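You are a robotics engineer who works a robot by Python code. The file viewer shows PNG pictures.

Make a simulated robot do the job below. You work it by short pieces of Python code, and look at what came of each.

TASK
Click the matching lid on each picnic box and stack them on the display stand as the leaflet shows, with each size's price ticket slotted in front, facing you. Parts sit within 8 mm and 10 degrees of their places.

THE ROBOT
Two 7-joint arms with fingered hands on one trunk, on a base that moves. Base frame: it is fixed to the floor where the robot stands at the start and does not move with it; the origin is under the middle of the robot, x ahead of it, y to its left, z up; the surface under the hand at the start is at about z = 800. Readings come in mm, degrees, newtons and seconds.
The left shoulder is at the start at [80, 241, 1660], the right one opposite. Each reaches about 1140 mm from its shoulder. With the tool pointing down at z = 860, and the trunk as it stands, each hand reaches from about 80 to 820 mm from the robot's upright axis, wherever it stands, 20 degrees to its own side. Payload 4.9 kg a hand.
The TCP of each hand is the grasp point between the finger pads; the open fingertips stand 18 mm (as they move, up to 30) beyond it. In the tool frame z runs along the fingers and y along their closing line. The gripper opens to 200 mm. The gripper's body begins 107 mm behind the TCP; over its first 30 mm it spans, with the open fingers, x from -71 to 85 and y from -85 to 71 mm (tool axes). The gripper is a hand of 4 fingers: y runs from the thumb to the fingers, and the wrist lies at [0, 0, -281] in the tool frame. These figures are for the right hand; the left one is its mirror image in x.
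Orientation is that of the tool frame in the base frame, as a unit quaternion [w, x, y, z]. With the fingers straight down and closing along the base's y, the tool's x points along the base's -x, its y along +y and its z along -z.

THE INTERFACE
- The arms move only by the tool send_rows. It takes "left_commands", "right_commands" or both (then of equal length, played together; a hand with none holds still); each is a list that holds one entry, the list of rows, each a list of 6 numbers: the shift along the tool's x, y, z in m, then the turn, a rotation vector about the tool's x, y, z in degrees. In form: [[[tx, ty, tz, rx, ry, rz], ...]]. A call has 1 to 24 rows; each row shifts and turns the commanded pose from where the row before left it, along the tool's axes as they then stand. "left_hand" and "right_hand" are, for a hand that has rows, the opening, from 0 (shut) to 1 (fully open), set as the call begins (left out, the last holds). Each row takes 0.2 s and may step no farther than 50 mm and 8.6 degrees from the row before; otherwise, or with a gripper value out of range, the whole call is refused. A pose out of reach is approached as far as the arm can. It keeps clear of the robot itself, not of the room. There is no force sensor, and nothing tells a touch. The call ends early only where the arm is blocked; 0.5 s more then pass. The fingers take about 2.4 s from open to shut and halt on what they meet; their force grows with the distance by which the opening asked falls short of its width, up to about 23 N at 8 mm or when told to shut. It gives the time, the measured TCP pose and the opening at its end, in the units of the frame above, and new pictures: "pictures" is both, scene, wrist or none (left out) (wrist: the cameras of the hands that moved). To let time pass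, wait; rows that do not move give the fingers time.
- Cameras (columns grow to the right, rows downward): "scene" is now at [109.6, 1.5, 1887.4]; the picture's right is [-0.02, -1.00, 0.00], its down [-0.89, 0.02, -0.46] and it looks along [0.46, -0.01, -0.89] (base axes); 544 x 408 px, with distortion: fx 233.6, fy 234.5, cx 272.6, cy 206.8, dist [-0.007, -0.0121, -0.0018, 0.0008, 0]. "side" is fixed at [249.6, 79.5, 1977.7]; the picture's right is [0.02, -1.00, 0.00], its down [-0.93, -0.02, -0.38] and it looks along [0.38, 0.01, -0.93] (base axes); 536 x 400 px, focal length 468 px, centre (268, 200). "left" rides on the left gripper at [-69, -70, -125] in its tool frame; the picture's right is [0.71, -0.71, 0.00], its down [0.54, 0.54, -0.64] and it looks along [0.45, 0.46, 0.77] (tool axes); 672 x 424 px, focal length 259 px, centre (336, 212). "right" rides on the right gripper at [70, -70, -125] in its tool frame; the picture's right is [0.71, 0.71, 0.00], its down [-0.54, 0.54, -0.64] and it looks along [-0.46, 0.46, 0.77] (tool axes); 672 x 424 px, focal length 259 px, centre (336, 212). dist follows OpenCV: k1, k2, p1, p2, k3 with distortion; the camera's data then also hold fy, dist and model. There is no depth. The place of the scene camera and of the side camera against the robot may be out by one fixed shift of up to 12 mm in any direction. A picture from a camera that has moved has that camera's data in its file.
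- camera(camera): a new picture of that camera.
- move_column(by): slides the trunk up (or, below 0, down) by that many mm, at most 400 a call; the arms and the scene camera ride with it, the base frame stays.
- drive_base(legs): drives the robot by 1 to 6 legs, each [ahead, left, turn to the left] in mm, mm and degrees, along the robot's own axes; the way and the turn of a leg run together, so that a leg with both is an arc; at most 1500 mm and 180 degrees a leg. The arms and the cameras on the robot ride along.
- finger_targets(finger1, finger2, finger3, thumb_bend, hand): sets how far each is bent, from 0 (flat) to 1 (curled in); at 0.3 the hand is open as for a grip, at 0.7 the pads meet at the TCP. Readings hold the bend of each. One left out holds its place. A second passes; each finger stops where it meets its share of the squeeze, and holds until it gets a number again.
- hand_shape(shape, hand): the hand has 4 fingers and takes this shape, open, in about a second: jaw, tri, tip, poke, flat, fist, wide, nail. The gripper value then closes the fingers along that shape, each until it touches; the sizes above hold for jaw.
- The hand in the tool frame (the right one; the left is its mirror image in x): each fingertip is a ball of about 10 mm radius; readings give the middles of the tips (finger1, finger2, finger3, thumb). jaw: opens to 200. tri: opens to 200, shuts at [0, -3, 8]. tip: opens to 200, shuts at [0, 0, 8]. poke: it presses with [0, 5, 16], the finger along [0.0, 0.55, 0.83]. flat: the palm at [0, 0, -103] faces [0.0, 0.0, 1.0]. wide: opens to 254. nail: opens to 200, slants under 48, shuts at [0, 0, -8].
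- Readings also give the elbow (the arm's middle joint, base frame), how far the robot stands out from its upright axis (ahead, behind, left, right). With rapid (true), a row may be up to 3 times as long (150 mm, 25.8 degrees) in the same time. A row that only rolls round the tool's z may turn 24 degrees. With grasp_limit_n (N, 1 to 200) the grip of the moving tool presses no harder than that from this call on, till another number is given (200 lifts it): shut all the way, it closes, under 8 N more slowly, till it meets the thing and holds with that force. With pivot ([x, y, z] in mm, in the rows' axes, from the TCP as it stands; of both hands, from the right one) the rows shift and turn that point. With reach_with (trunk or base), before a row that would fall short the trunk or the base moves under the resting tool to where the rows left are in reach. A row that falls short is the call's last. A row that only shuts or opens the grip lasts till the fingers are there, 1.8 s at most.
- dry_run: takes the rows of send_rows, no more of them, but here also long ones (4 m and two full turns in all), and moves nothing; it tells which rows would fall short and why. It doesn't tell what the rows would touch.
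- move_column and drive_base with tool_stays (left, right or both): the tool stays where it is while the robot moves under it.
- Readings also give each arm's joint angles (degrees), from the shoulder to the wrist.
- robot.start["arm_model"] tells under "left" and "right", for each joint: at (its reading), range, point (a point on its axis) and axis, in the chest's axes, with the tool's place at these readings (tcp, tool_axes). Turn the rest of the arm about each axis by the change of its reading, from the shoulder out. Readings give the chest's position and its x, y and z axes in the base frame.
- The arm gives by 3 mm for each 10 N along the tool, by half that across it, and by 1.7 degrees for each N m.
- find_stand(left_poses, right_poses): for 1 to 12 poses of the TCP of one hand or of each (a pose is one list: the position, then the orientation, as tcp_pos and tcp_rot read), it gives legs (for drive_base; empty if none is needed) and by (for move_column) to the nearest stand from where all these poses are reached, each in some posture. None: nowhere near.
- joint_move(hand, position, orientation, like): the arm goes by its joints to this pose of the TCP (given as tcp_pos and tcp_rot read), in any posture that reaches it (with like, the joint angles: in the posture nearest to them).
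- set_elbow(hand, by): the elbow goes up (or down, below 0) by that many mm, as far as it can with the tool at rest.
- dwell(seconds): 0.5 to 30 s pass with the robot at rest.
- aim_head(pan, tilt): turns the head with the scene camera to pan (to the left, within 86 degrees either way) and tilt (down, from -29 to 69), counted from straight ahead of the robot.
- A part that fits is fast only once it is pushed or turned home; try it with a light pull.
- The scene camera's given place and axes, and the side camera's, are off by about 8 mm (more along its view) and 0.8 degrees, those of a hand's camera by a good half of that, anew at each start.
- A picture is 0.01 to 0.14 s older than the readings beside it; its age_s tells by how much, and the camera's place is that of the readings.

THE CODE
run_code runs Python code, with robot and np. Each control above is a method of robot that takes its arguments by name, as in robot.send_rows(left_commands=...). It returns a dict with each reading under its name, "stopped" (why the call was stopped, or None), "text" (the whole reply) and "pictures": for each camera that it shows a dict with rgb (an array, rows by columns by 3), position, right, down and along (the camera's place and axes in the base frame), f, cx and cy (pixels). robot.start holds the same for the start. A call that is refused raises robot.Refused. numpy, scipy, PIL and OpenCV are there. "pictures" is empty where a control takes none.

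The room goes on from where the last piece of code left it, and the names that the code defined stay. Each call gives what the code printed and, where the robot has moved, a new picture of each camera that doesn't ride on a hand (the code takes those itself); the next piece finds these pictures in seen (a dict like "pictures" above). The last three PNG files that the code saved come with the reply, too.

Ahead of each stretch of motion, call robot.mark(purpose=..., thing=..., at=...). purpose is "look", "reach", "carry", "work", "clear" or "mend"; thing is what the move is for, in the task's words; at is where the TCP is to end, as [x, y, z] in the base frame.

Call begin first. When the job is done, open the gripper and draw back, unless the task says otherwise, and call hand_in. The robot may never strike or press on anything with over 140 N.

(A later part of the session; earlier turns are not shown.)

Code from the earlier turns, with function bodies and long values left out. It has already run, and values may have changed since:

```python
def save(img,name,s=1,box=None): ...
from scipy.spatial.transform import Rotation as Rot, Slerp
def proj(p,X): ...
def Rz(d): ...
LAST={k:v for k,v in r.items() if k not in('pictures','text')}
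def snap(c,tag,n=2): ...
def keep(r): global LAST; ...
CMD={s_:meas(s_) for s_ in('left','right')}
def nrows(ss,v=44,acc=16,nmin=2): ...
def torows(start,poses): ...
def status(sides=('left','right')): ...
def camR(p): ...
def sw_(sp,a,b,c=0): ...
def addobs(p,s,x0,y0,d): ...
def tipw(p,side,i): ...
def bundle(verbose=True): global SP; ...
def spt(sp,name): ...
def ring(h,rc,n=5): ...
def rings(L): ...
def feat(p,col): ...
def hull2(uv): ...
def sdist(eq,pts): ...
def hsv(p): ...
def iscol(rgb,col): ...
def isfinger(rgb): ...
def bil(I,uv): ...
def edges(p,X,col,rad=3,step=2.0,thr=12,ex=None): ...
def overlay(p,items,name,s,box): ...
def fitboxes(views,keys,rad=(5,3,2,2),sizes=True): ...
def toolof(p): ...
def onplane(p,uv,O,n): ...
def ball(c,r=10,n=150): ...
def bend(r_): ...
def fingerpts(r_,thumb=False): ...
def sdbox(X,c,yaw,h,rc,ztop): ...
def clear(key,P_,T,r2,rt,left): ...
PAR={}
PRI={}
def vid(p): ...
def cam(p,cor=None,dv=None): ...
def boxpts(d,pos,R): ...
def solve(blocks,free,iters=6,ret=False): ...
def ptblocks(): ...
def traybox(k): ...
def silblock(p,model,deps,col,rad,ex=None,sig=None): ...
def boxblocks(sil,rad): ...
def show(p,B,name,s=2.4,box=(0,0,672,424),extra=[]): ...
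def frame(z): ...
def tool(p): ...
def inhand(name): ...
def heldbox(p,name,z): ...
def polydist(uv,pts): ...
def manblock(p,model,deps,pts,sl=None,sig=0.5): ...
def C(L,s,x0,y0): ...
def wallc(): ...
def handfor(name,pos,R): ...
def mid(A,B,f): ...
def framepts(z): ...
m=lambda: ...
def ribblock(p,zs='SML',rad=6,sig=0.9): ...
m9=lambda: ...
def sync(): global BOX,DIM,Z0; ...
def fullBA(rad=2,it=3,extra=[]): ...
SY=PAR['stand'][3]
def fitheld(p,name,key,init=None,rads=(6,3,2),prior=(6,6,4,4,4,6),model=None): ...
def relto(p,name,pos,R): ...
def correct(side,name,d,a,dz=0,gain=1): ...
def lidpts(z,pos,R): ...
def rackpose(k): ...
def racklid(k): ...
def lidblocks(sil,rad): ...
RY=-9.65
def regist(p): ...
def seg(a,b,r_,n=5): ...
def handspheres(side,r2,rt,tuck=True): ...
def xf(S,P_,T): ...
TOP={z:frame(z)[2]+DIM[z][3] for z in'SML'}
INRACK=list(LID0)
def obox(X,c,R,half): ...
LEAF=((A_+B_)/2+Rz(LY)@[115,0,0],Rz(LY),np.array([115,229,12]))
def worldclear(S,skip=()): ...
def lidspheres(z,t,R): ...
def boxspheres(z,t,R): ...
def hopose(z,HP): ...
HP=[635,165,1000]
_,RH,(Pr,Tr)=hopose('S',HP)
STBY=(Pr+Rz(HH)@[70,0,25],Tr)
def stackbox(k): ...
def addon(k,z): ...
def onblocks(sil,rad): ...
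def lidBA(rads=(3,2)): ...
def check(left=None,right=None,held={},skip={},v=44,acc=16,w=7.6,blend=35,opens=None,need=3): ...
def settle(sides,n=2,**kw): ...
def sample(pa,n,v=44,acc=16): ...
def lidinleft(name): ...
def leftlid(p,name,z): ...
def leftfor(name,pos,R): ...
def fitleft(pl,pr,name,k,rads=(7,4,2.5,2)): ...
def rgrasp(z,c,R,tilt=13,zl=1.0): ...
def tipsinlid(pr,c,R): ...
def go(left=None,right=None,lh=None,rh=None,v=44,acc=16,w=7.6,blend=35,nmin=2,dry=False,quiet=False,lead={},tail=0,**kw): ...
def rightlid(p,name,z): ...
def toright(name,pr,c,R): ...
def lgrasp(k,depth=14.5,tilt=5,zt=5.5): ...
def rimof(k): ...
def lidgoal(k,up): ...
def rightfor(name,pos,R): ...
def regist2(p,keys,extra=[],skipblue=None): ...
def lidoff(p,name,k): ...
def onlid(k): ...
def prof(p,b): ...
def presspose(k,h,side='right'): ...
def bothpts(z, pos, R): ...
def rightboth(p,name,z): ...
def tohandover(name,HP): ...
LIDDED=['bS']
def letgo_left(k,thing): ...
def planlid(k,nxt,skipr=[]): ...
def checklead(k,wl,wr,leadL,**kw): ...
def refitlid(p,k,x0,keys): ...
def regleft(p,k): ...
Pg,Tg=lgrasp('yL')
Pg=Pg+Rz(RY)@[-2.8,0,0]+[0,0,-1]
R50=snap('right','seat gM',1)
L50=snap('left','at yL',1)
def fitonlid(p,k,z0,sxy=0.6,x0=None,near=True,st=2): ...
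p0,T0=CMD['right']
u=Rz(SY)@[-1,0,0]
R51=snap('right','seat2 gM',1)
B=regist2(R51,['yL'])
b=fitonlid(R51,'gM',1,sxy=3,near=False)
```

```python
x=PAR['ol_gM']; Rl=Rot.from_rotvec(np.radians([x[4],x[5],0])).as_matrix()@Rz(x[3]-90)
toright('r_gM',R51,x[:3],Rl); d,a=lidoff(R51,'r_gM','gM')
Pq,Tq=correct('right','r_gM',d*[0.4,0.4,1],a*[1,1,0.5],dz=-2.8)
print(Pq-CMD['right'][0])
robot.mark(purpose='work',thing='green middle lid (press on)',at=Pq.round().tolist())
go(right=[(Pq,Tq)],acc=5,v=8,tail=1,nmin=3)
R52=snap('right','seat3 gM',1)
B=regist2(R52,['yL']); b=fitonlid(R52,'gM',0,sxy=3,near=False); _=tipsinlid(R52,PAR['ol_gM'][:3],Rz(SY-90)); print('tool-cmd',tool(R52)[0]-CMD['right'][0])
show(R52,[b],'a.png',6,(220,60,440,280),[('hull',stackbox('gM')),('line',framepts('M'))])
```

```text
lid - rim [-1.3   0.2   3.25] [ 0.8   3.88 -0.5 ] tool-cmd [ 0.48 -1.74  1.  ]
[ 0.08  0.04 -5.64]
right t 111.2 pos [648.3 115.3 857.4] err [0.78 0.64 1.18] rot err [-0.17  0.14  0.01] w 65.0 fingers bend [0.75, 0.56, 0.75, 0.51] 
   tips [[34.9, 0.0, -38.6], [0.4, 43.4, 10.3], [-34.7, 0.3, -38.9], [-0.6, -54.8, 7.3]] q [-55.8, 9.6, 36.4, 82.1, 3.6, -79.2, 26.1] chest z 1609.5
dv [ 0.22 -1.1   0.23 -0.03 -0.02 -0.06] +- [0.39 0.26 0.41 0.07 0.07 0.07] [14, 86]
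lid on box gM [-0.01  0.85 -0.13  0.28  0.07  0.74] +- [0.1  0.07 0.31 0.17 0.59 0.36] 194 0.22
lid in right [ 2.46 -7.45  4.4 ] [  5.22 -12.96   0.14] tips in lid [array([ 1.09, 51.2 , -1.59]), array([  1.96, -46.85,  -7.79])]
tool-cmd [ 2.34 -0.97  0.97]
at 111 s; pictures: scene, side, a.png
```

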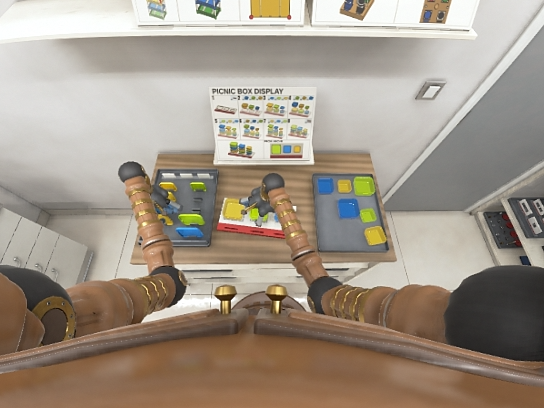

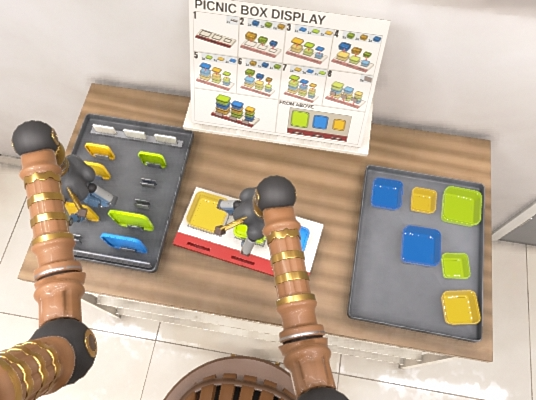

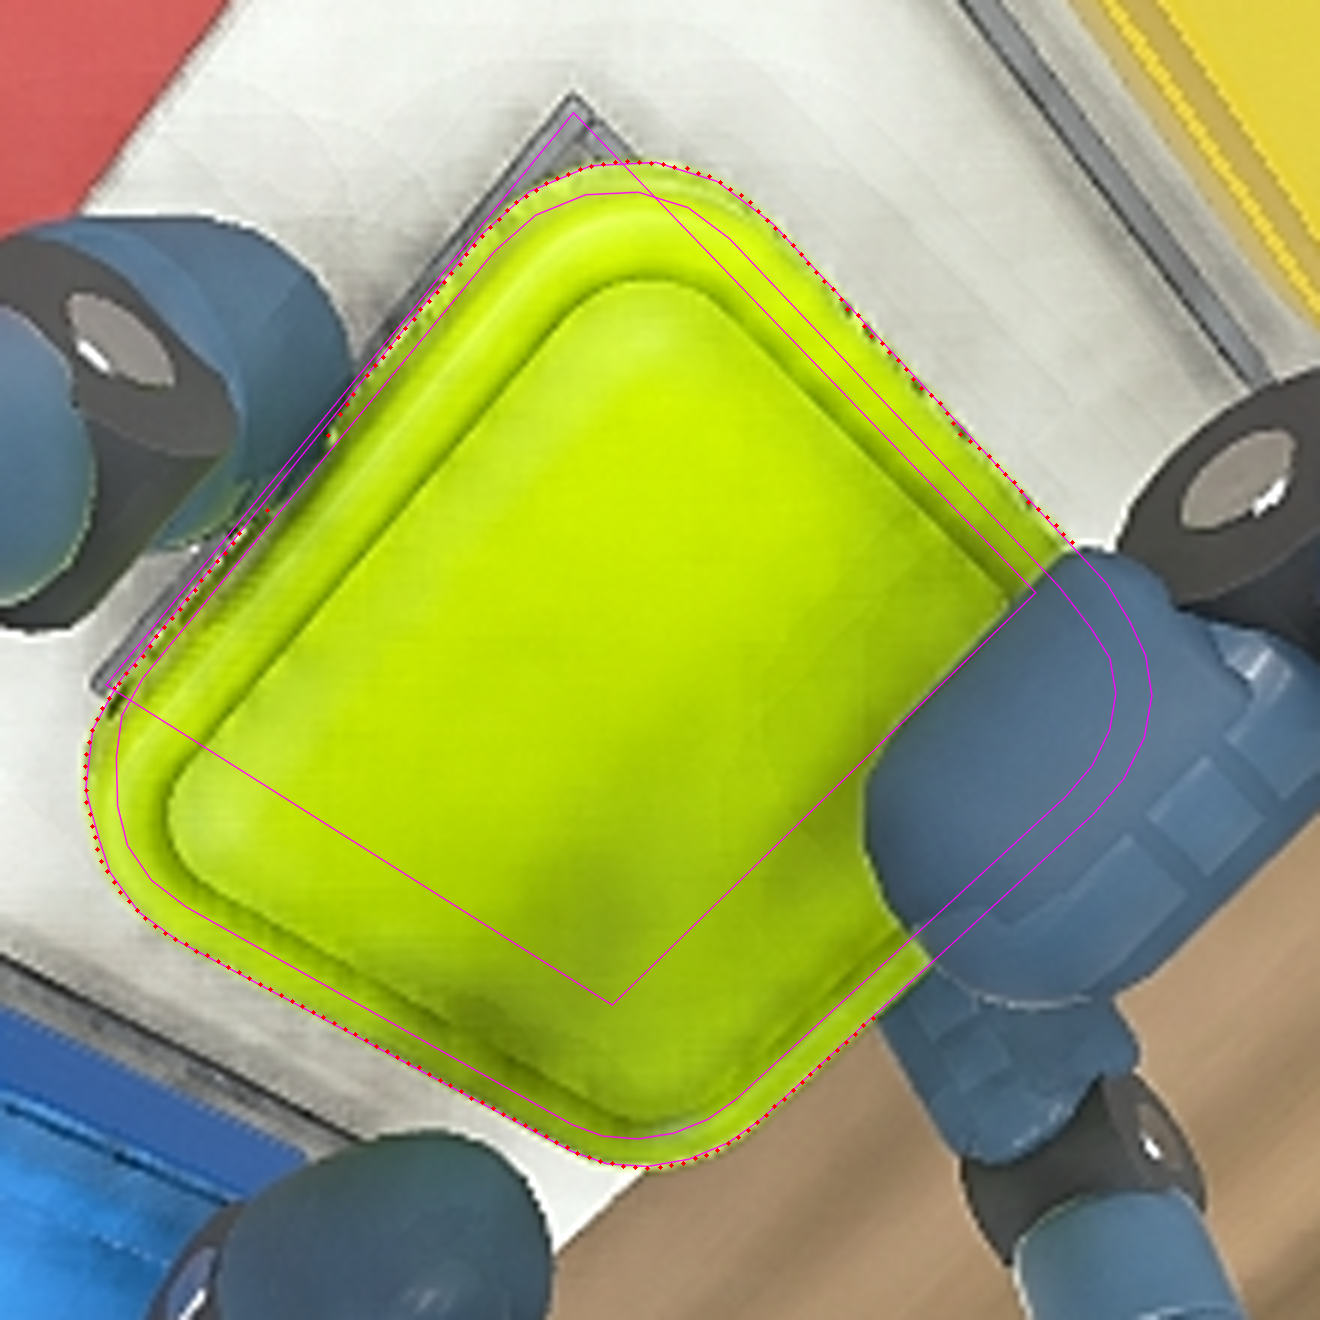

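```python
robot.mark(purpose='clear',thing='green middle lid',at=(CMD['right'][0]+[0,0,45]).round().tolist())
keep(robot.finger_targets(finger2=bend(64),thumb_bend=bend(64),hand='right')); status(['right'])
R53=snap('right','rel lid gM',1)
B=regist2(R53,['yL']); b=fitonlid(R53,'gM',0,sxy=3,near=False); _=tipsinlid(R53,PAR['ol_gM'][:3],Rz(SY-90))
show(R53,[b],'a.png',4,(200,50,450,290))
TOP['M']=rimof('gM')[0][2]+4
B,e=regleft(L50,'yL')
robot.mark(purpose='reach',thing='yellow large lid',at=CMD['left'][0].round().tolist())
keep(robot.finger_targets(finger2=0.73,thumb_bend=0.685,hand='left')); status(['left'])
L53=snap('left','grip yL',1)
h=PAR['ldim_L'][0]
bl=fitheld(L53,'l_yL','yL',[h-18,-7,h-7.5,-3,-1.5,0],model=lambda:leftlid(L53,'l_yL','L'),rads=(6,3,2))
show(L53,[bl],'b.png',5,(240,100,460,290))
INRACK.remove('yL')
def tohandover(name,HP,lift=45):
    x=PAR[name].copy(); PAR[name][3]=0.5*x[3]+2.0; PAR[name][1]=-7.3
    Ph,Th=leftfor(name,HP,RH); p0,T0=CMD['left']
    return [(p0+[0,0,lift],T0),(p0+[-25,-10,lift+60],mid(T0,Th,0.15)),(Ph-Th[:,2]*55+[0,0,5],mid(T0,Th,0.85)),(Ph,Th)]
wl=tohandover('l_yL',HP); t,Ro=lidinleft('l_yL')
p0,T0=CMD['right']; wr=[(p0+[0,0,45],T0),STBY]
print(check(left=wl,right=wr,held={'left':lidspheres('L',t,Ro)},skip={'right':['M']},blend=25))
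go(left=wl,right=wr,blend=25,dry=True)
```

```text
right t 112.4 pos [646.7 116.1 855.8] err [-0.82  1.44 -0.42] rot err [-0.17  0.14  0.01] w 72.3 fingers bend [0.75, 0.48, 0.75, 0.48] 
   tips [[34.9, 0.0, -38.6], [-1.4, 63.3, 9.0], [-34.7, 0.3, -38.9], [-0.7, -64.7, 8.0]] q [-55.9, 9.4, 36.3, 82.0, 3.6, -79.0, 26.2] chest z 1609.4
dv [ 0.16 -0.78 -0.72 -0.03  0.02 -0.06] +- [0.39 0.26 0.41 0.07 0.07 0.07] [12, 83]
lid on box gM [-1.95  1.03  0.63  0.59 -0.19  0.42] +- [0.09 0.07 0.27 0.16 0.53 0.29] 213 0.22
lid in right [ 2.98 -7.16  1.84] [  5.04 -12.85   0.12] tips in lid [array([ 3.22, 70.87, -1.77]), array([  1.78, -56.74, -11.83])]
dv [ 1.51 -0.6  -0.4   0.09  0.03 -0.02] [(46, 0.23), (46, 0.24), (55, 0.24), (58, 0.23), (146, 0.22), (148, 0.02)] tool-cmd [ 5.72 -0.95  1.41] tips in lid [array([-30.65, -32.79,  28.41]), array([-36.4 , -32.91, -15.36])]
left t 113.7 pos [677.5 540.7 896.9] err [ 2.58 -2.12  1.84] rot err [-0.03 -0.04 -0.25] w 43.2 fingers bend [0.75, 0.72, 0.75, 0.68] 
   tips [[-34.7, -0.3, -37.7], [0.4, 4.7, 5.1], [34.2, -0.2, -39.1], [-0.2, -13.8, 6.1]] q [10.9, 9.6, 16.1, 86.8, -4.9, -100.2, -27.6] chest z 1609.4
l_yL [30.74 -4.98 39.85 -5.21 -1.61 -0.77] +- [0.28 0.22 0.48 0.15 0.36 0.15] n 122 med res 0.02
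18 rows {'left': (12.6, 'lid_gL', 0.5), 'right': (9.7, 'stackS', 0.5), 'hands': (51.7, '((10), (57))', 18), 'left load': (6.8, 'lid_gL', 6.5)}
True
18 rows: in reach
at 114 s; pictures: scene, side, a.png, b.png
```

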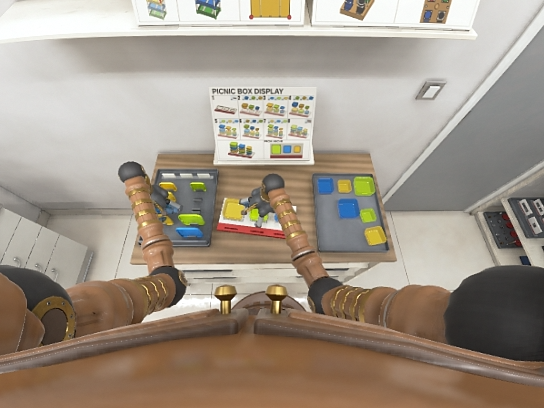

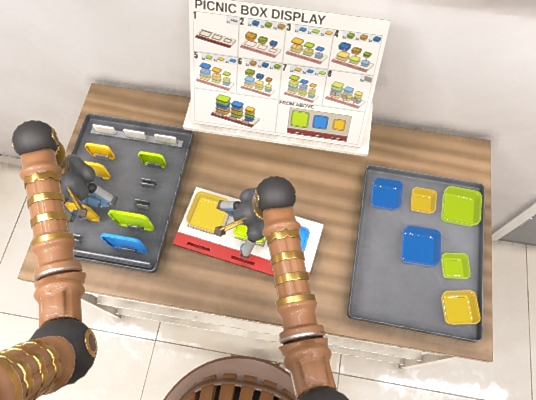

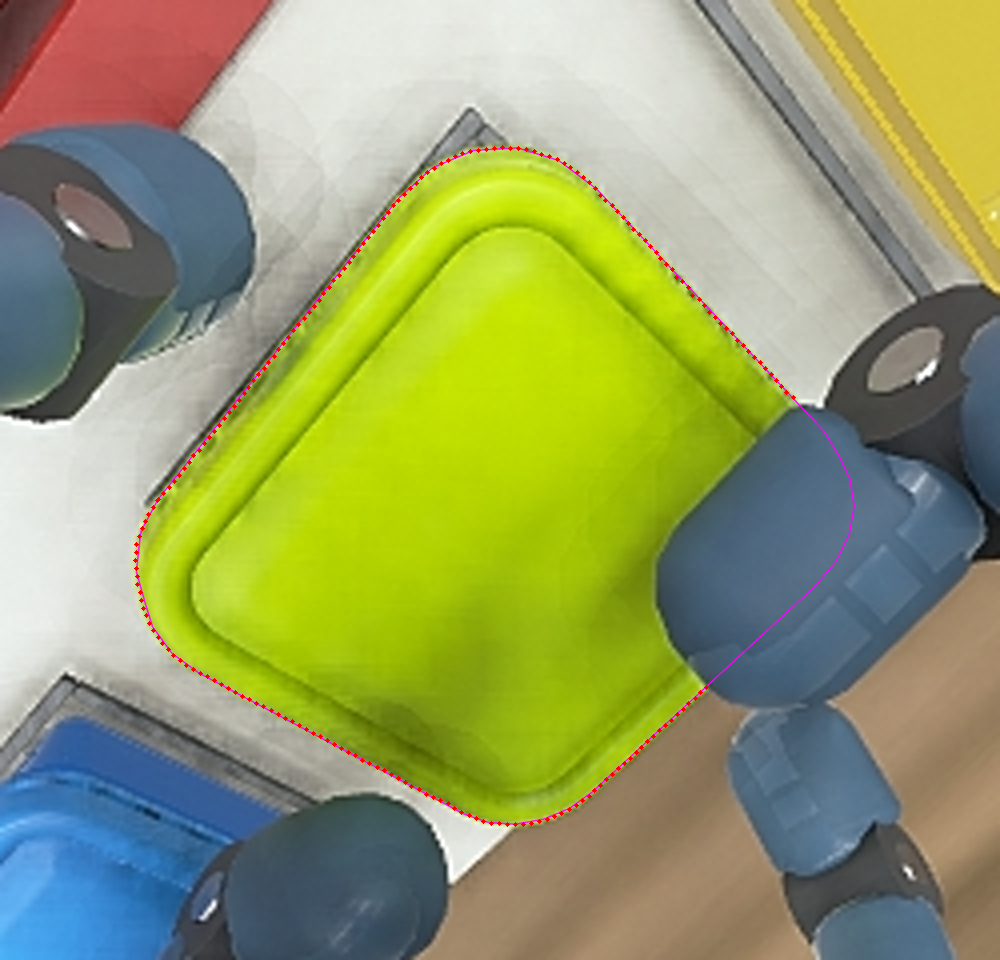

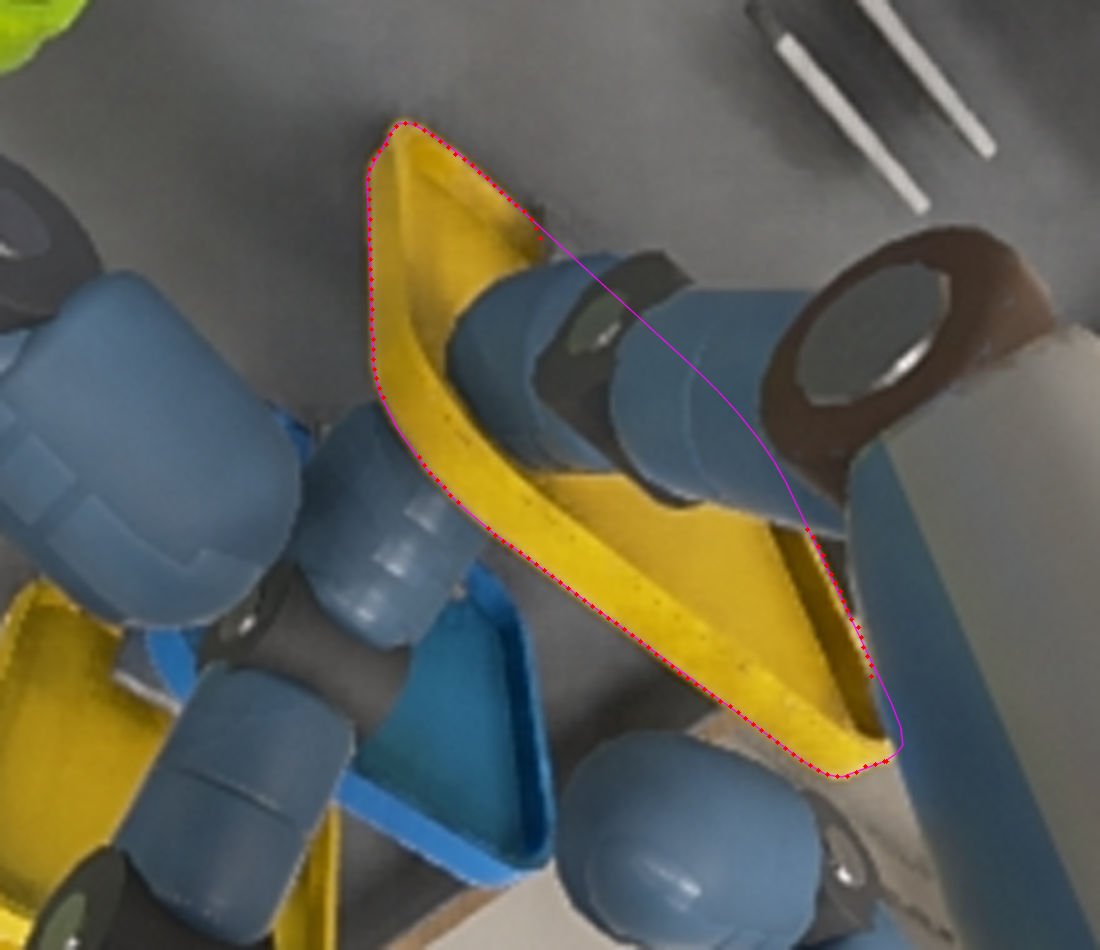

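```python
PAR['on_gM'][:2]=PAR['ol_gM'][:2]; PRI['on_gM']=(PAR['on_gM'].copy(),np.array([2,2,.3,2.])); LIDDED.append('gM')
wl[1]=(wl[1][0]+[10,5,22],wl[1][1])
if check(left=wl,right=wr,held={'left':lidspheres('L',t,Ro)},skip={'right':['M']},blend=25,need=8):
    robot.mark(purpose='carry',thing='yellow large lid',at=wl[-1][0].round().tolist())
    go(left=wl,right=wr,blend=25,tail=1)
    L54=snap('left','ho yL',1); R54=snap('right','ho yL',1)
    B,c,R=fitleft(L54,R54,'l_yL','yL',rads=(10,7,4,2.5,2))
    print(c,np.degrees(Rot.from_matrix(R@RH.T).as_rotvec()),'right tool-cmd',tool(R54)[0]-CMD['right'][0])
    Pr,Tr=rgrasp('L',c,R,zl=1.5); Pr=Pr+[-0.7,-0.8,0.8]; wr=[(Pr+R@[10,0,14],Tr),(Pr,Tr)]
    print(Pr,check(right=wr,blend=12,acc=12),check(right=wr,blend=12,acc=12,opens={'left':[6,11],'right':[58,58]}))
    show(L54,B,'a.png',4,(200,60,480,300)); show(R54,B,'b.png',3,(240,0,600,260))
```

```text
18 rows {'left': (12.6, 'lid_gL', 0.5), 'right': (9.7, 'stackS', 0.5), 'hands': (51.7, '((10), (57))', 18), 'left load': (24.5, 'lid_gL', 7)}
left t 118.5 pos [ 589.6  190.6 1008.4] err [-2.08 -0.02  1.11] rot err [ 0.03 -0.15 -0.09] w 42.1 fingers bend [0.75, 0.72, 0.75, 0.69] 
   tips [[-34.7, -0.3, -37.7], [0.7, 5.9, 4.9], [34.2, -0.2, -39.1], [0.8, -11.9, 6.0]] q [13.3, -15.9, 3.9, 89.3, 94.7, -76.5, -108.0] chest z 1610.5
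right t 118.5 pos [ 673.7  106.2 1031.1] err [ 1.6   2.19 -1.9 ] rot err [-0.23 -0.12 -0.21] w 72.3 fingers bend [0.75, 0.48, 0.75, 0.48] 
   tips [[34.9, 0.0, -38.6], [-0.1, 64.1, 7.0], [-34.7, 0.3, -38.9], [-0.7, -64.7, 8.0]] q [-48.2, 21.8, 27.3, 91.1, -10.6, -110.0, -10.7] chest z 1610.5
l_yL [30.48 -8.15 40.45 -0.2  -2.06 -3.55] +- [0.56 0.68 0.87 0.18 0.19 0.25] [(112, np.float64(0.22)), (158, np.float64(0.17))] [-0.22  0.23  0.43 -0.01 -0.02  0.  ] [ 0.22 -0.24 -0.44 -0.02 -0.   -0.  ]
[ 634.78  164.46 1000.94] [-0.56  2.61 -0.45] right tool-cmd [ 1.61  2.27 -2.16]
5 rows {'right': (92.8, 'leaflet', 0.5), 'hands': (13.0, '((9), (52))', 5)}
5 rows {'right': (97.1, 'leaflet', 0.5), 'hands': (13.0, '((9), (52))', 5)}
[ 635.11  162.06 1011.02] True True
at 119 s; pictures: scene, side, a.png, b.png
```

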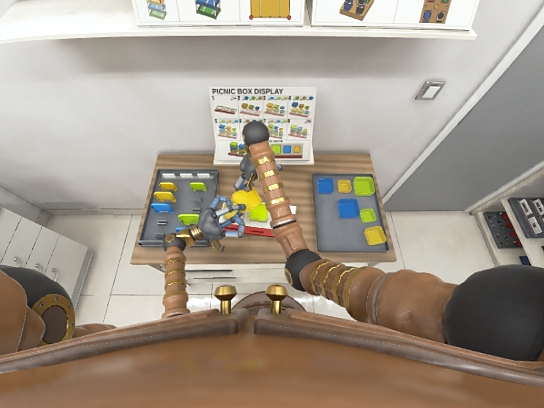

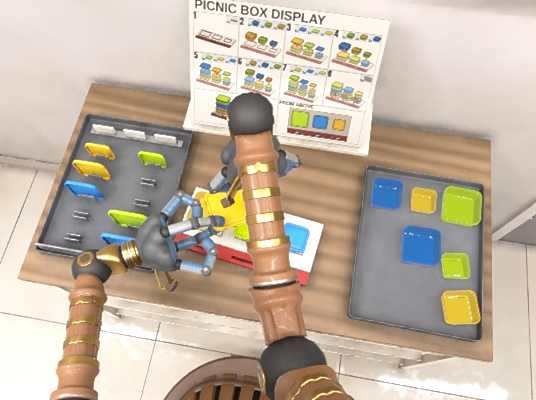

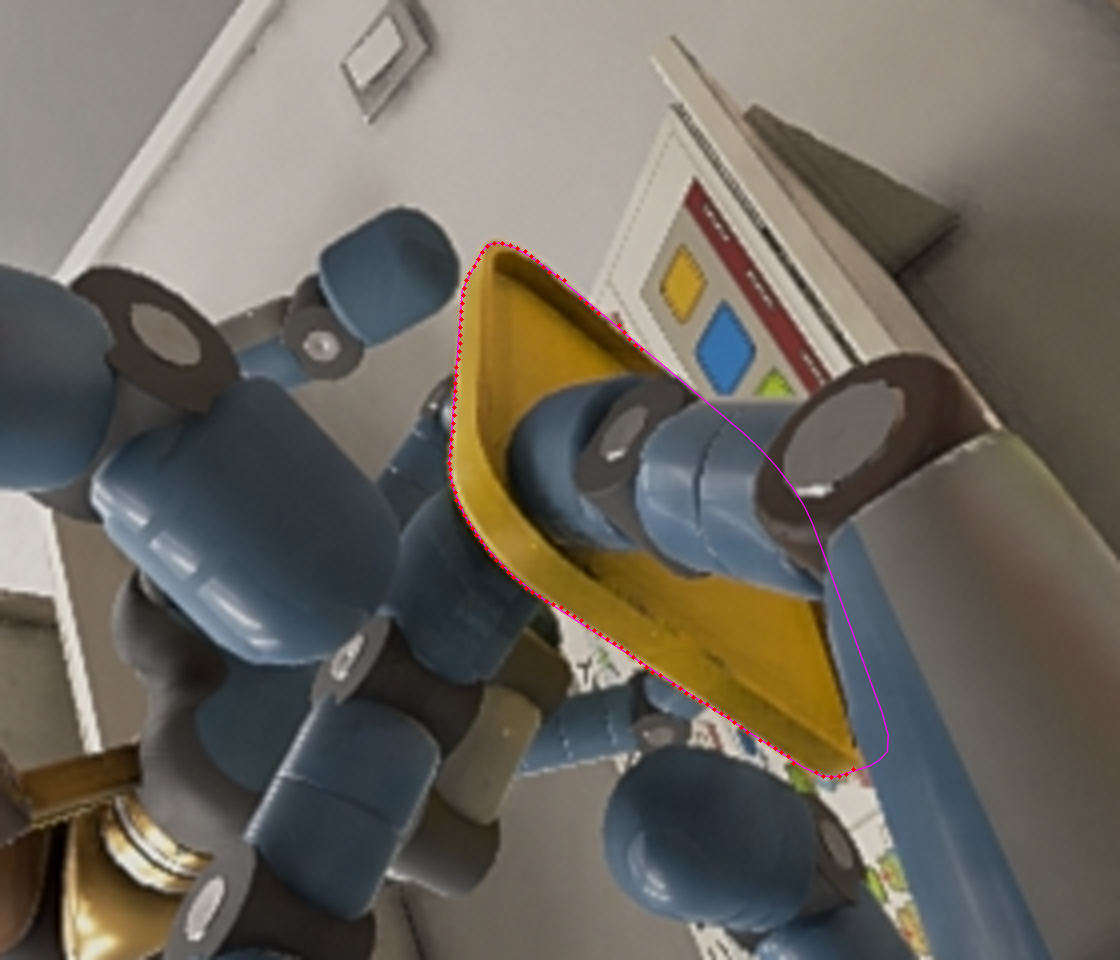

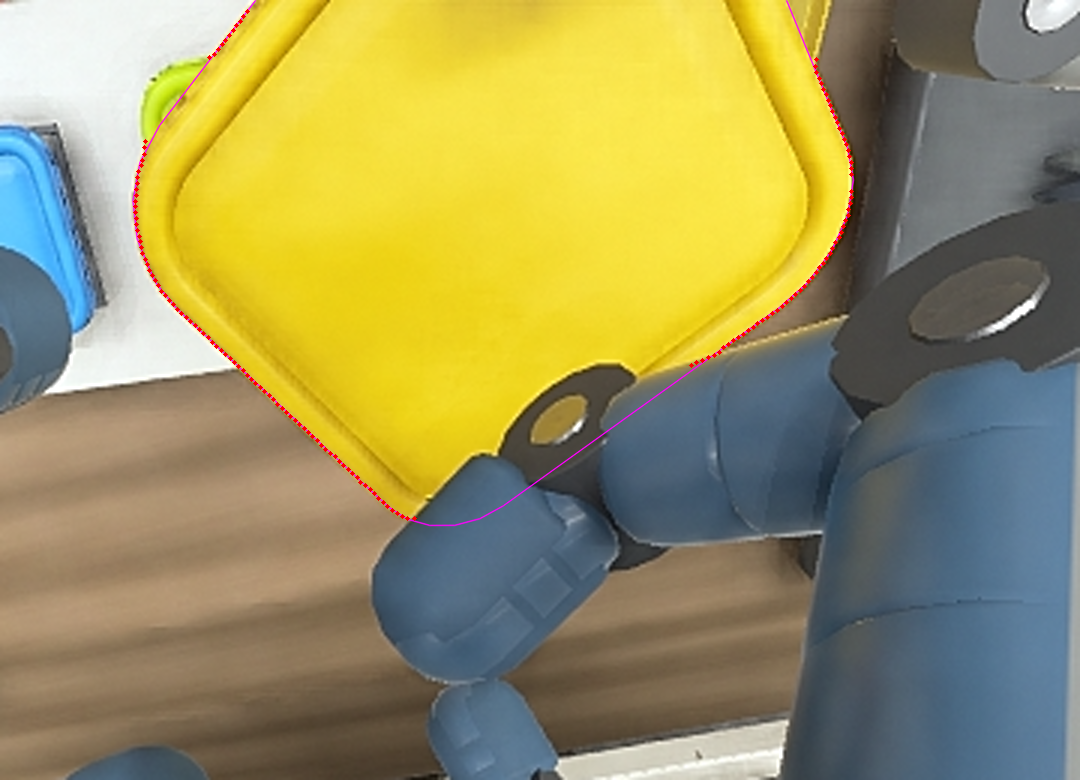

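```python
def takeover(k,thing,wr):
    z=k[1]; robot.mark(purpose='reach',thing=thing,at=wr[-1][0].round().tolist())
    go(right=wr,blend=12,acc=12,tail=1)
    pl=snap('left','ho2 '+k,1); pr=snap('right','ho2 '+k,1)
    B,c,R=fitleft(pl,pr,'l_'+k,k,rads=(4,2.5,2)); ex=tipsinlid(pr,c,R); O,T=tool(pr)
    tp=np.array([R.T@(O+T@np.array(LAST['right_fingertips'][i])-c) for i in(1,3)]); y=(T.T@(c-O))[1]; rc=PAR['ldim_'+z][0]+9.25
    show(pl,B,'a.png',4,(200,60,480,300),ex); show(pr,B,'b.png',4,(180,50,480,300),ex)
    if not(tp[:,2].min()>0 and tp[:,2].max()<5.2 and np.abs(tp[:,0]).max()<4): print('NOT CLOSING'); return False
    keep(robot.finger_targets(finger2=bend(rc+y-7.4),thumb_bend=bend(rc-y-2.5),hand='right')); status(['right'])
    pl=snap('left','ho3 '+k,1); pr=snap('right','ho3 '+k,1)
    B,c,R=fitleft(pl,pr,'l_'+k,k,rads=(6,3,2)); ex=tipsinlid(pr,c,R); O,T=tool(pr)
    tp=np.array([R.T@(O+T@np.array(LAST['right_fingertips'][i])-c) for i in(1,3)]); w=tp[0,1]-tp[1,1]; print('half width',w/2,'want',rc)
    show(pl,B,'a.png',4,(200,60,480,300),ex); show(pr,B,'b.png',4,(180,50,480,300),ex)
    if not(abs(w/2-rc)<0.9 and np.abs(tp[:,2]).max()<3.8): print('NOT RELEASING'); return False
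    letgo_left(k,thing); return True
ok=takeover('yL','yellow large lid',wr)
```

```text
right t 120.1 pos [ 634.9  162.7 1008.9] err [-0.21  0.64 -2.12] rot err [-0.19 -0.04  0.12] w 72.3 fingers bend [0.75, 0.48, 0.75, 0.48] 
   tips [[34.9, 0.0, -38.6], [-0.1, 64.1, 7.0], [-34.7, 0.3, -38.9], [-0.7, -64.7, 8.0]] q [-51.3, 20.7, 31.4, 89.0, 2.2, -111.0, -6.3] chest z 1610.5
l_yL [30.23 -8.15 40.09 -0.4  -2.14 -3.41] +- [0.57 0.7  0.92 0.18 0.2  0.23] [(115, np.float64(0.25)), (148, np.float64(0.2))] [-0.43  0.62  0.12 -0.   -0.03 -0.  ] [ 0.42 -0.63 -0.13 -0.04 -0.    0.  ]
lid in right [1.02 1.04 7.73] [ -0.26 -12.92   0.14] tips in lid [array([ 1.07, 63.06,  0.2 ]), array([  1.81, -65.74,  -0.37])]
NOT CLOSING
at 120 s; pictures: scene, side, a.png, b.png
```

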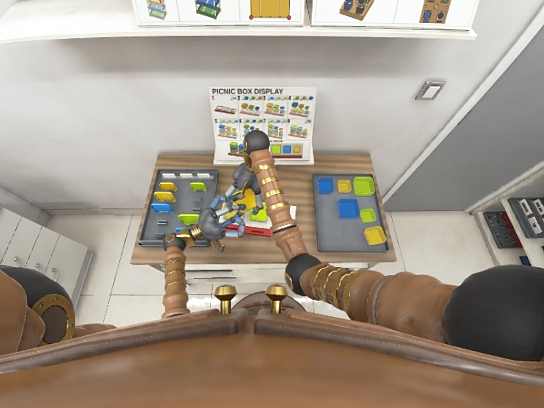

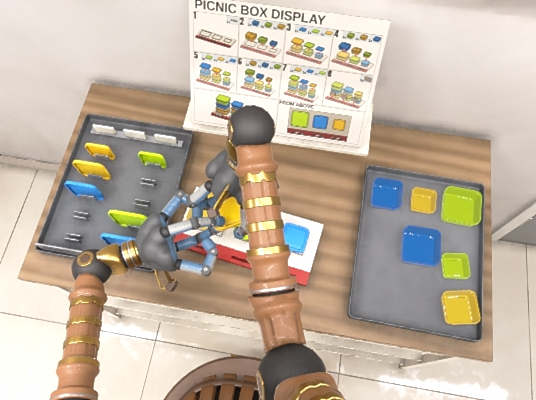

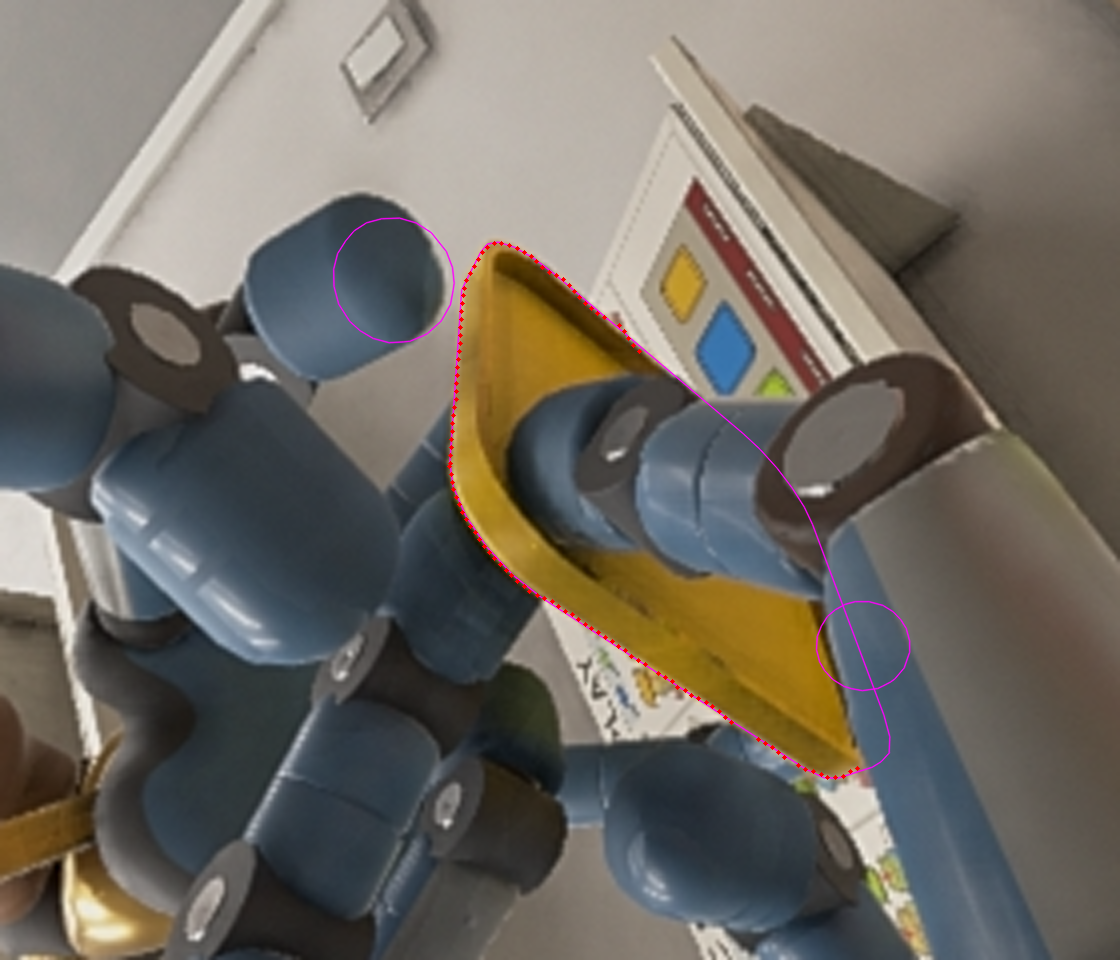

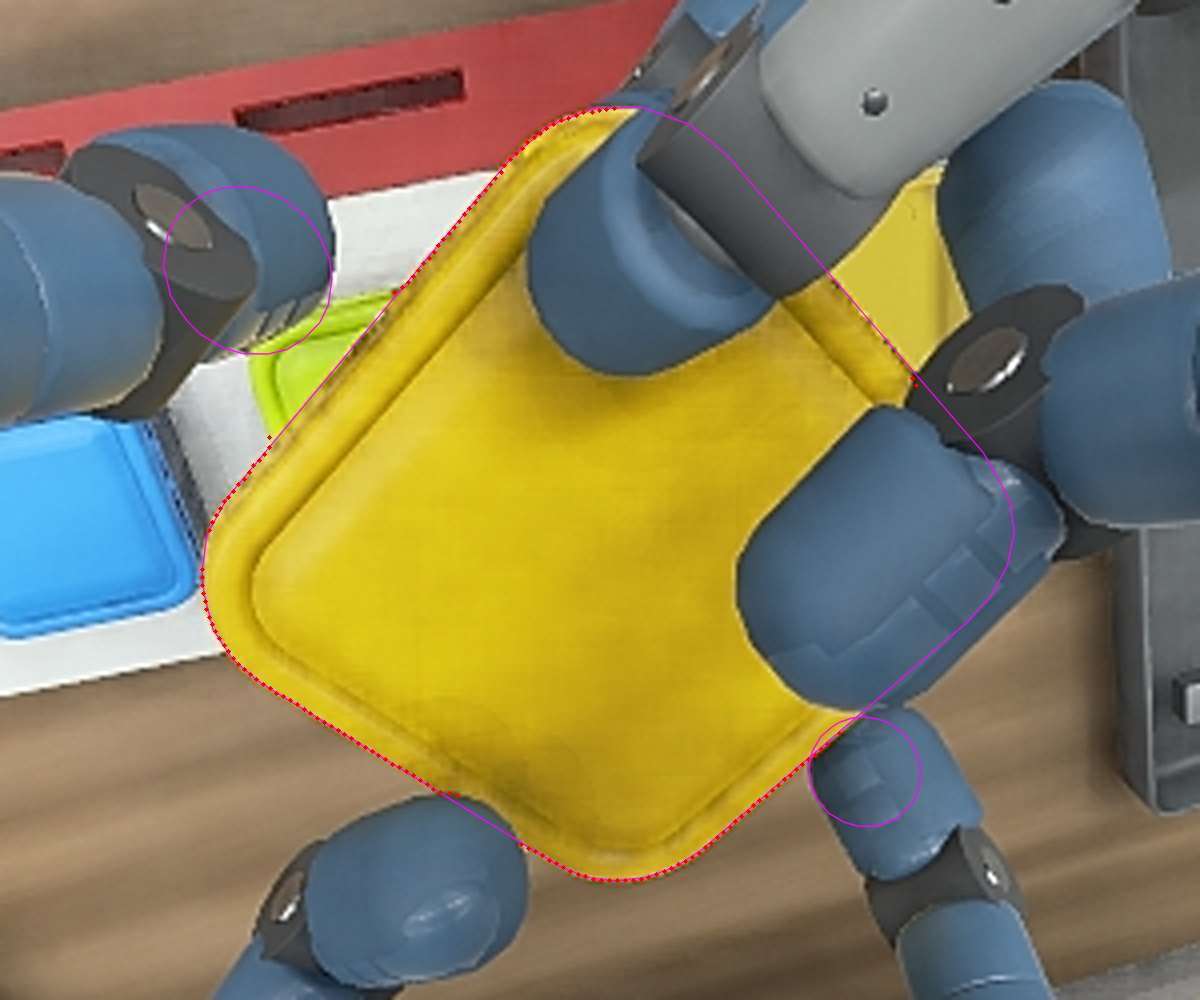

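```python
def closeon(k,thing,y):
    z=k[1]; rc=PAR['ldim_'+z][0]+9.25
    keep(robot.finger_targets(finger2=bend(rc+y-7.4),thumb_bend=bend(rc-y-2.5),hand='right')); status(['right'])
    pl=snap('left','ho3 '+k,1); pr=snap('right','ho3 '+k,1)
    B,c,R=fitleft(pl,pr,'l_'+k,k,rads=(6,3,2)); ex=tipsinlid(pr,c,R); O,T=tool(pr)
    tp=np.array([R.T@(O+T@np.array(LAST['right_fingertips'][i])-c) for i in(1,3)]); w=tp[0,1]-tp[1,1]; print('half width',w/2,'want',rc)
    show(pl,B,'a.png',4,(200,60,480,300),ex); show(pr,B,'b.png',4,(180,50,480,300),ex)
    if not(abs(w/2-rc)<0.9 and np.abs(tp[:,2]).max()<3.8): print('NOT RELEASING'); return False
    letgo_left(k,thing); return True
p0,T0=CMD['right']; go(right=[(p0+[0,0,1.3],T0)],nmin=1)
ok=closeon('yL','yellow large lid',1.0)
```

```text
right t 120.5 pos [ 635.5  161.9 1010.9] err [ 0.39 -0.16 -1.42] rot err [-0.19 -0.04  0.12] w 72.3 fingers bend [0.75, 0.48, 0.75, 0.48] 
   tips [[34.9, 0.0, -38.6], [-0.1, 64.1, 7.0], [-34.7, 0.3, -38.9], [-0.7, -64.7, 8.0]] q [-51.2, 20.9, 31.4, 89.0, 2.2, -111.2, -6.4] chest z 1610.5
right t 121.6 pos [ 635.   161.6 1010.7] err [-0.11 -0.46 -1.62] rot err [-0.21  0.11  0.29] w 65.1 fingers bend [0.75, 0.49, 0.75, 0.52] 
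   tips [[34.9, 0.0, -38.6], [1.1, 61.8, 9.7], [-34.7, 0.3, -38.9], [0.2, -54.6, 9.5]] q [-51.2, 20.9, 31.4, 89.0, 2.2, -111.3, -6.4] chest z 1610.5
l_yL [30.88 -8.53 40.12  0.64 -1.39 -4.06] +- [0.6  0.69 0.91 0.2  0.21 0.23] [(96, np.float64(0.26)), (152, np.float64(0.2))] [-0.03  0.38  0.02 -0.   -0.01  0.  ] [ 0.03 -0.38 -0.03 -0.02  0.01  0.  ]
lid in right [ 1.22  2.03 11.03] [  0.49 -11.9   -0.56] tips in lid [array([ 1.02, 59.75,  1.72]), array([  0.72, -56.65,   0.86])]
half width 58.2000498646264 want 58.045659730789566
left t 122.7 pos [ 591.1  189.5 1008.3] err [-0.58 -1.12  1.01] rot err [ 0.03 -0.15 -0.09] w 46.3 fingers bend [0.75, 0.66, 0.75, 0.63] 
   tips [[-34.7, -0.3, -37.7], [0.2, 18.7, 8.1], [34.2, -0.2, -39.1], [-0.1, -24.6, 6.2]] q [13.3, -15.9, 3.9, 89.3, 94.7, -76.5, -108.0] chest z 1610.5
right t 122.7 pos [ 635.5  161.8 1010.7] err [ 0.39 -0.26 -1.62] rot err [-0.19 -0.04  0.12] w 63.6 fingers bend [0.75, 0.48, 0.75, 0.52] 
   tips [[34.9, 0.0, -38.6], [1.0, 63.3, 10.0], [-34.7, 0.3, -38.9], [-0.3, -52.3, 7.5]] q [-51.2, 20.9, 31.4, 89.0, 2.2, -111.2, -6.4] chest z 1610.5
l_yL [33.59 -8.41 40.13  0.59 -1.49 -4.48] +- [0.58 0.57 0.69 0.18 0.2  0.16] [(125, np.float64(0.22)), (140, np.float64(0.01))] [ 0.15  0.4   0.03 -0.   -0.    0.01] [-0.12 -0.39 -0.03 -0.03  0.01  0.01]
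lid in right [ 0.92  4.19 10.87] [  1.01 -11.97  -0.41] tips in lid [array([ 0.63, 59.09,  1.86]), array([  1.38, -56.54,   2.1 ])]
r_yL [  0.92   4.19  10.87   1.01 -11.97  -0.41]
left tips in lid [array([-31.39, -36.22,  24.06]), array([-32.88, -33.18, -19.15])]
at 123 s; pictures: scene, side, a.png, b.png
```

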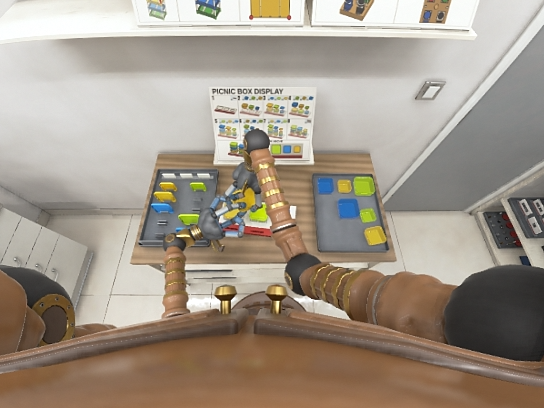

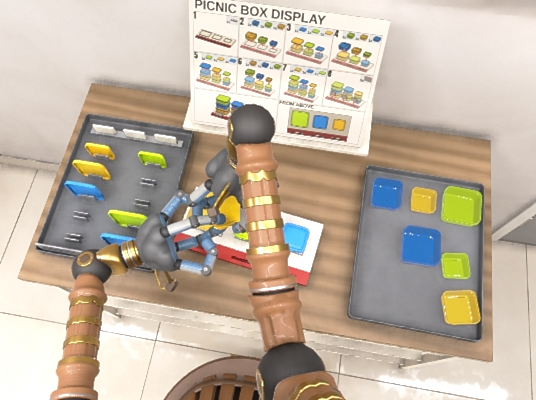

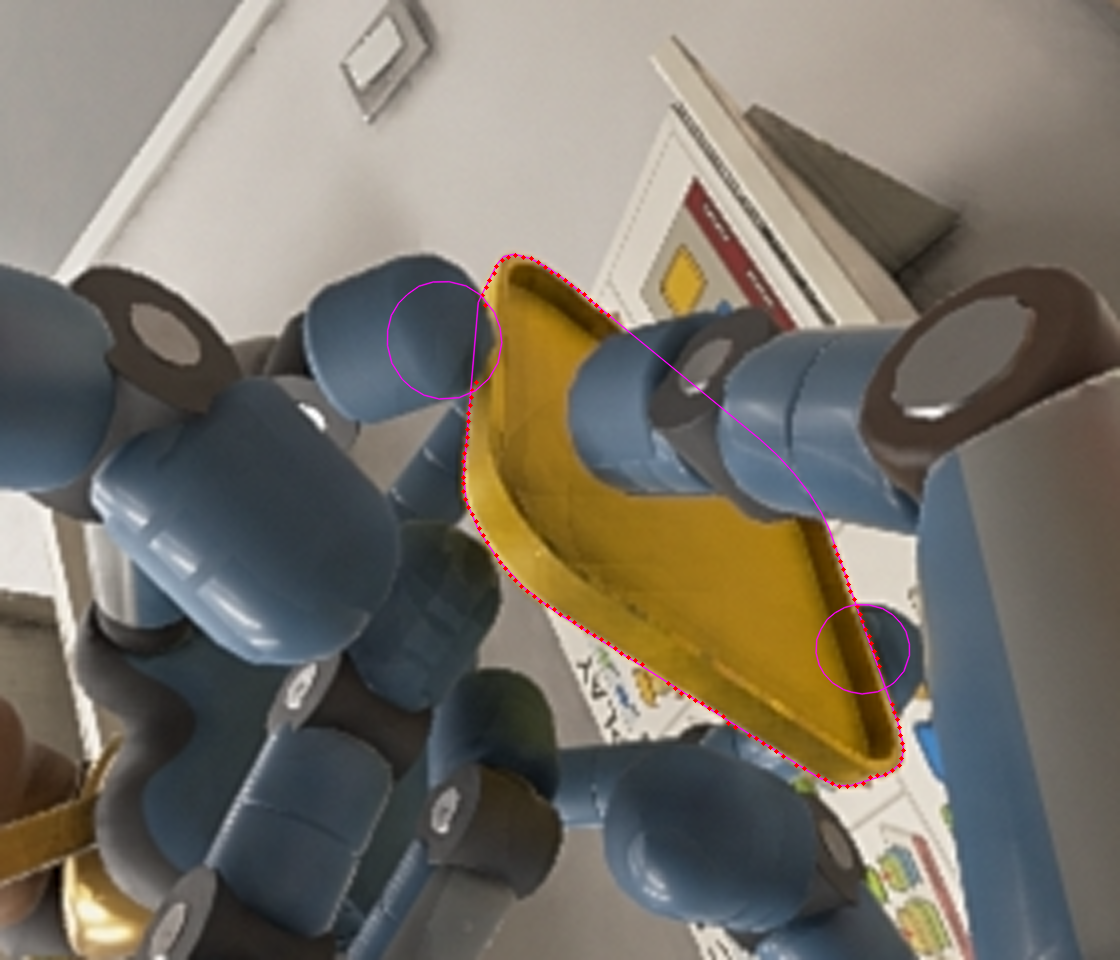

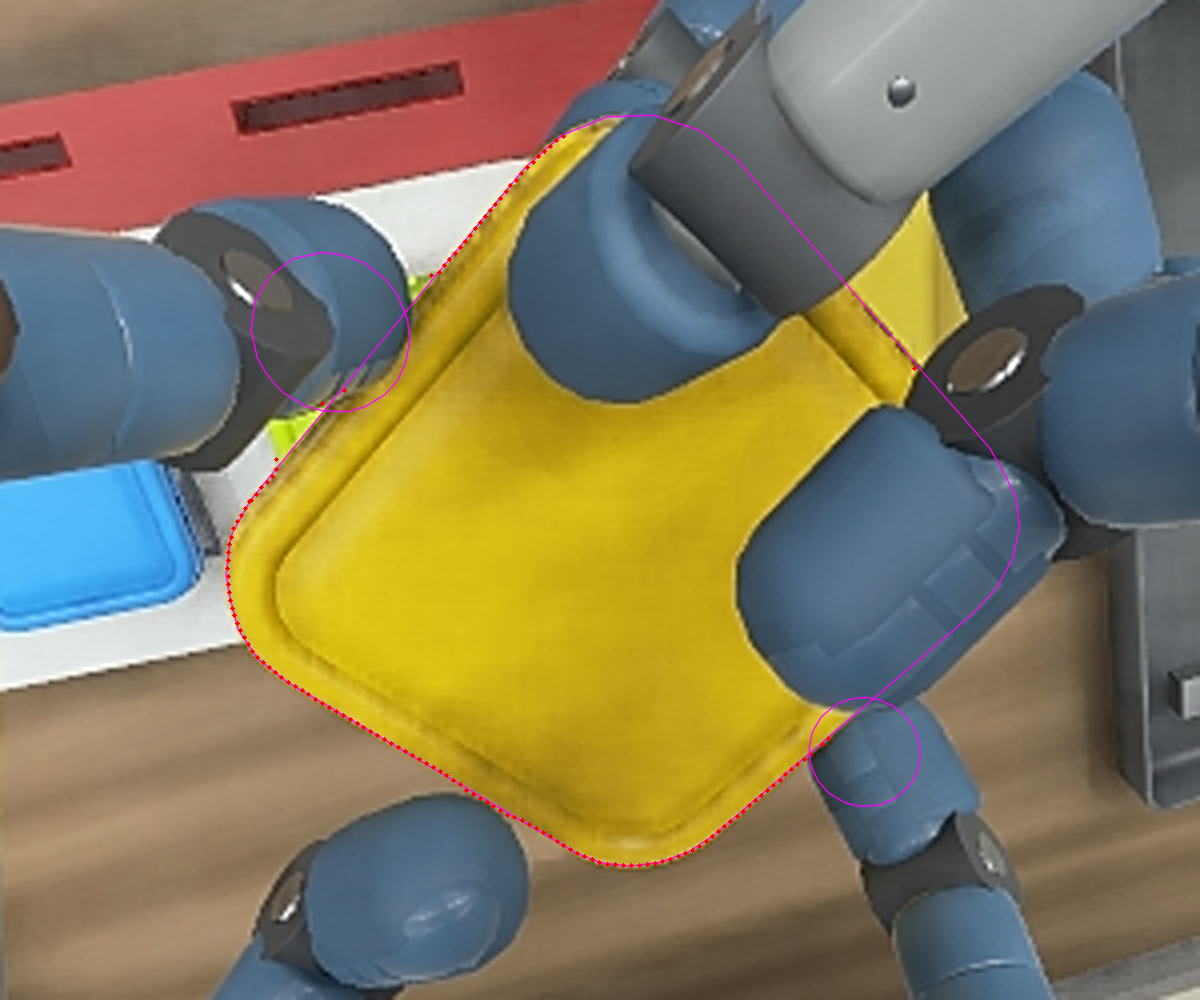

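```python
Pp,Tp,leadL,wl=planlid('yL','gS'); pr_,Tr=CMD['right']; print(Pp,wl[-1][0],LEAF[0],LEAF[2])
Pg,Tg=lgrasp('gS'); pl,Tl=CMD['left']
wl=[wl[0],(np.array([640,390,1030.]),mid(Tl,Tg,0.75)),(Pg+[-45,20,75],Tg),(Pg+[0,0,36],Tg)]
wr=[(pr_+[12,-8,-2],Tr),(pr_+[25,10,-35],mid(Tr,Tp,0.45)),(Pp+[0,0,40],Tp),(Pp,Tp)]
ok=checklead('yL',wl,wr,leadL); print(ok)
sv=dict(CMD); CMD['left']=wl[-1]; CMD['right']=wr[-1]
print(check(left=[(Pg,Tg)],skip={'left':['lid_gS']}), go(left=[(Pg,Tg)],dry=True) if False else '')
CMD.update(sv)
```

```text
[674.58 233.   879.99] [837.79 379.25 900.83] [929.8   46.79 970.  ] [115 229  12]
20 rows {'left': (11.2, 'leaflet', 20), 'right': (6.6, 'stackL', 20), 'hands': (12.5, '((72), (59))', 16), 'right load': (7.2, 'stackL', 20)}
21 rows: in reach
True
3 rows {'left': (11.2, 'leaflet', 0.5), 'hands': (56.8, '((92), (59))', 3)}
True
at 123 s; pictures: scene, side
```

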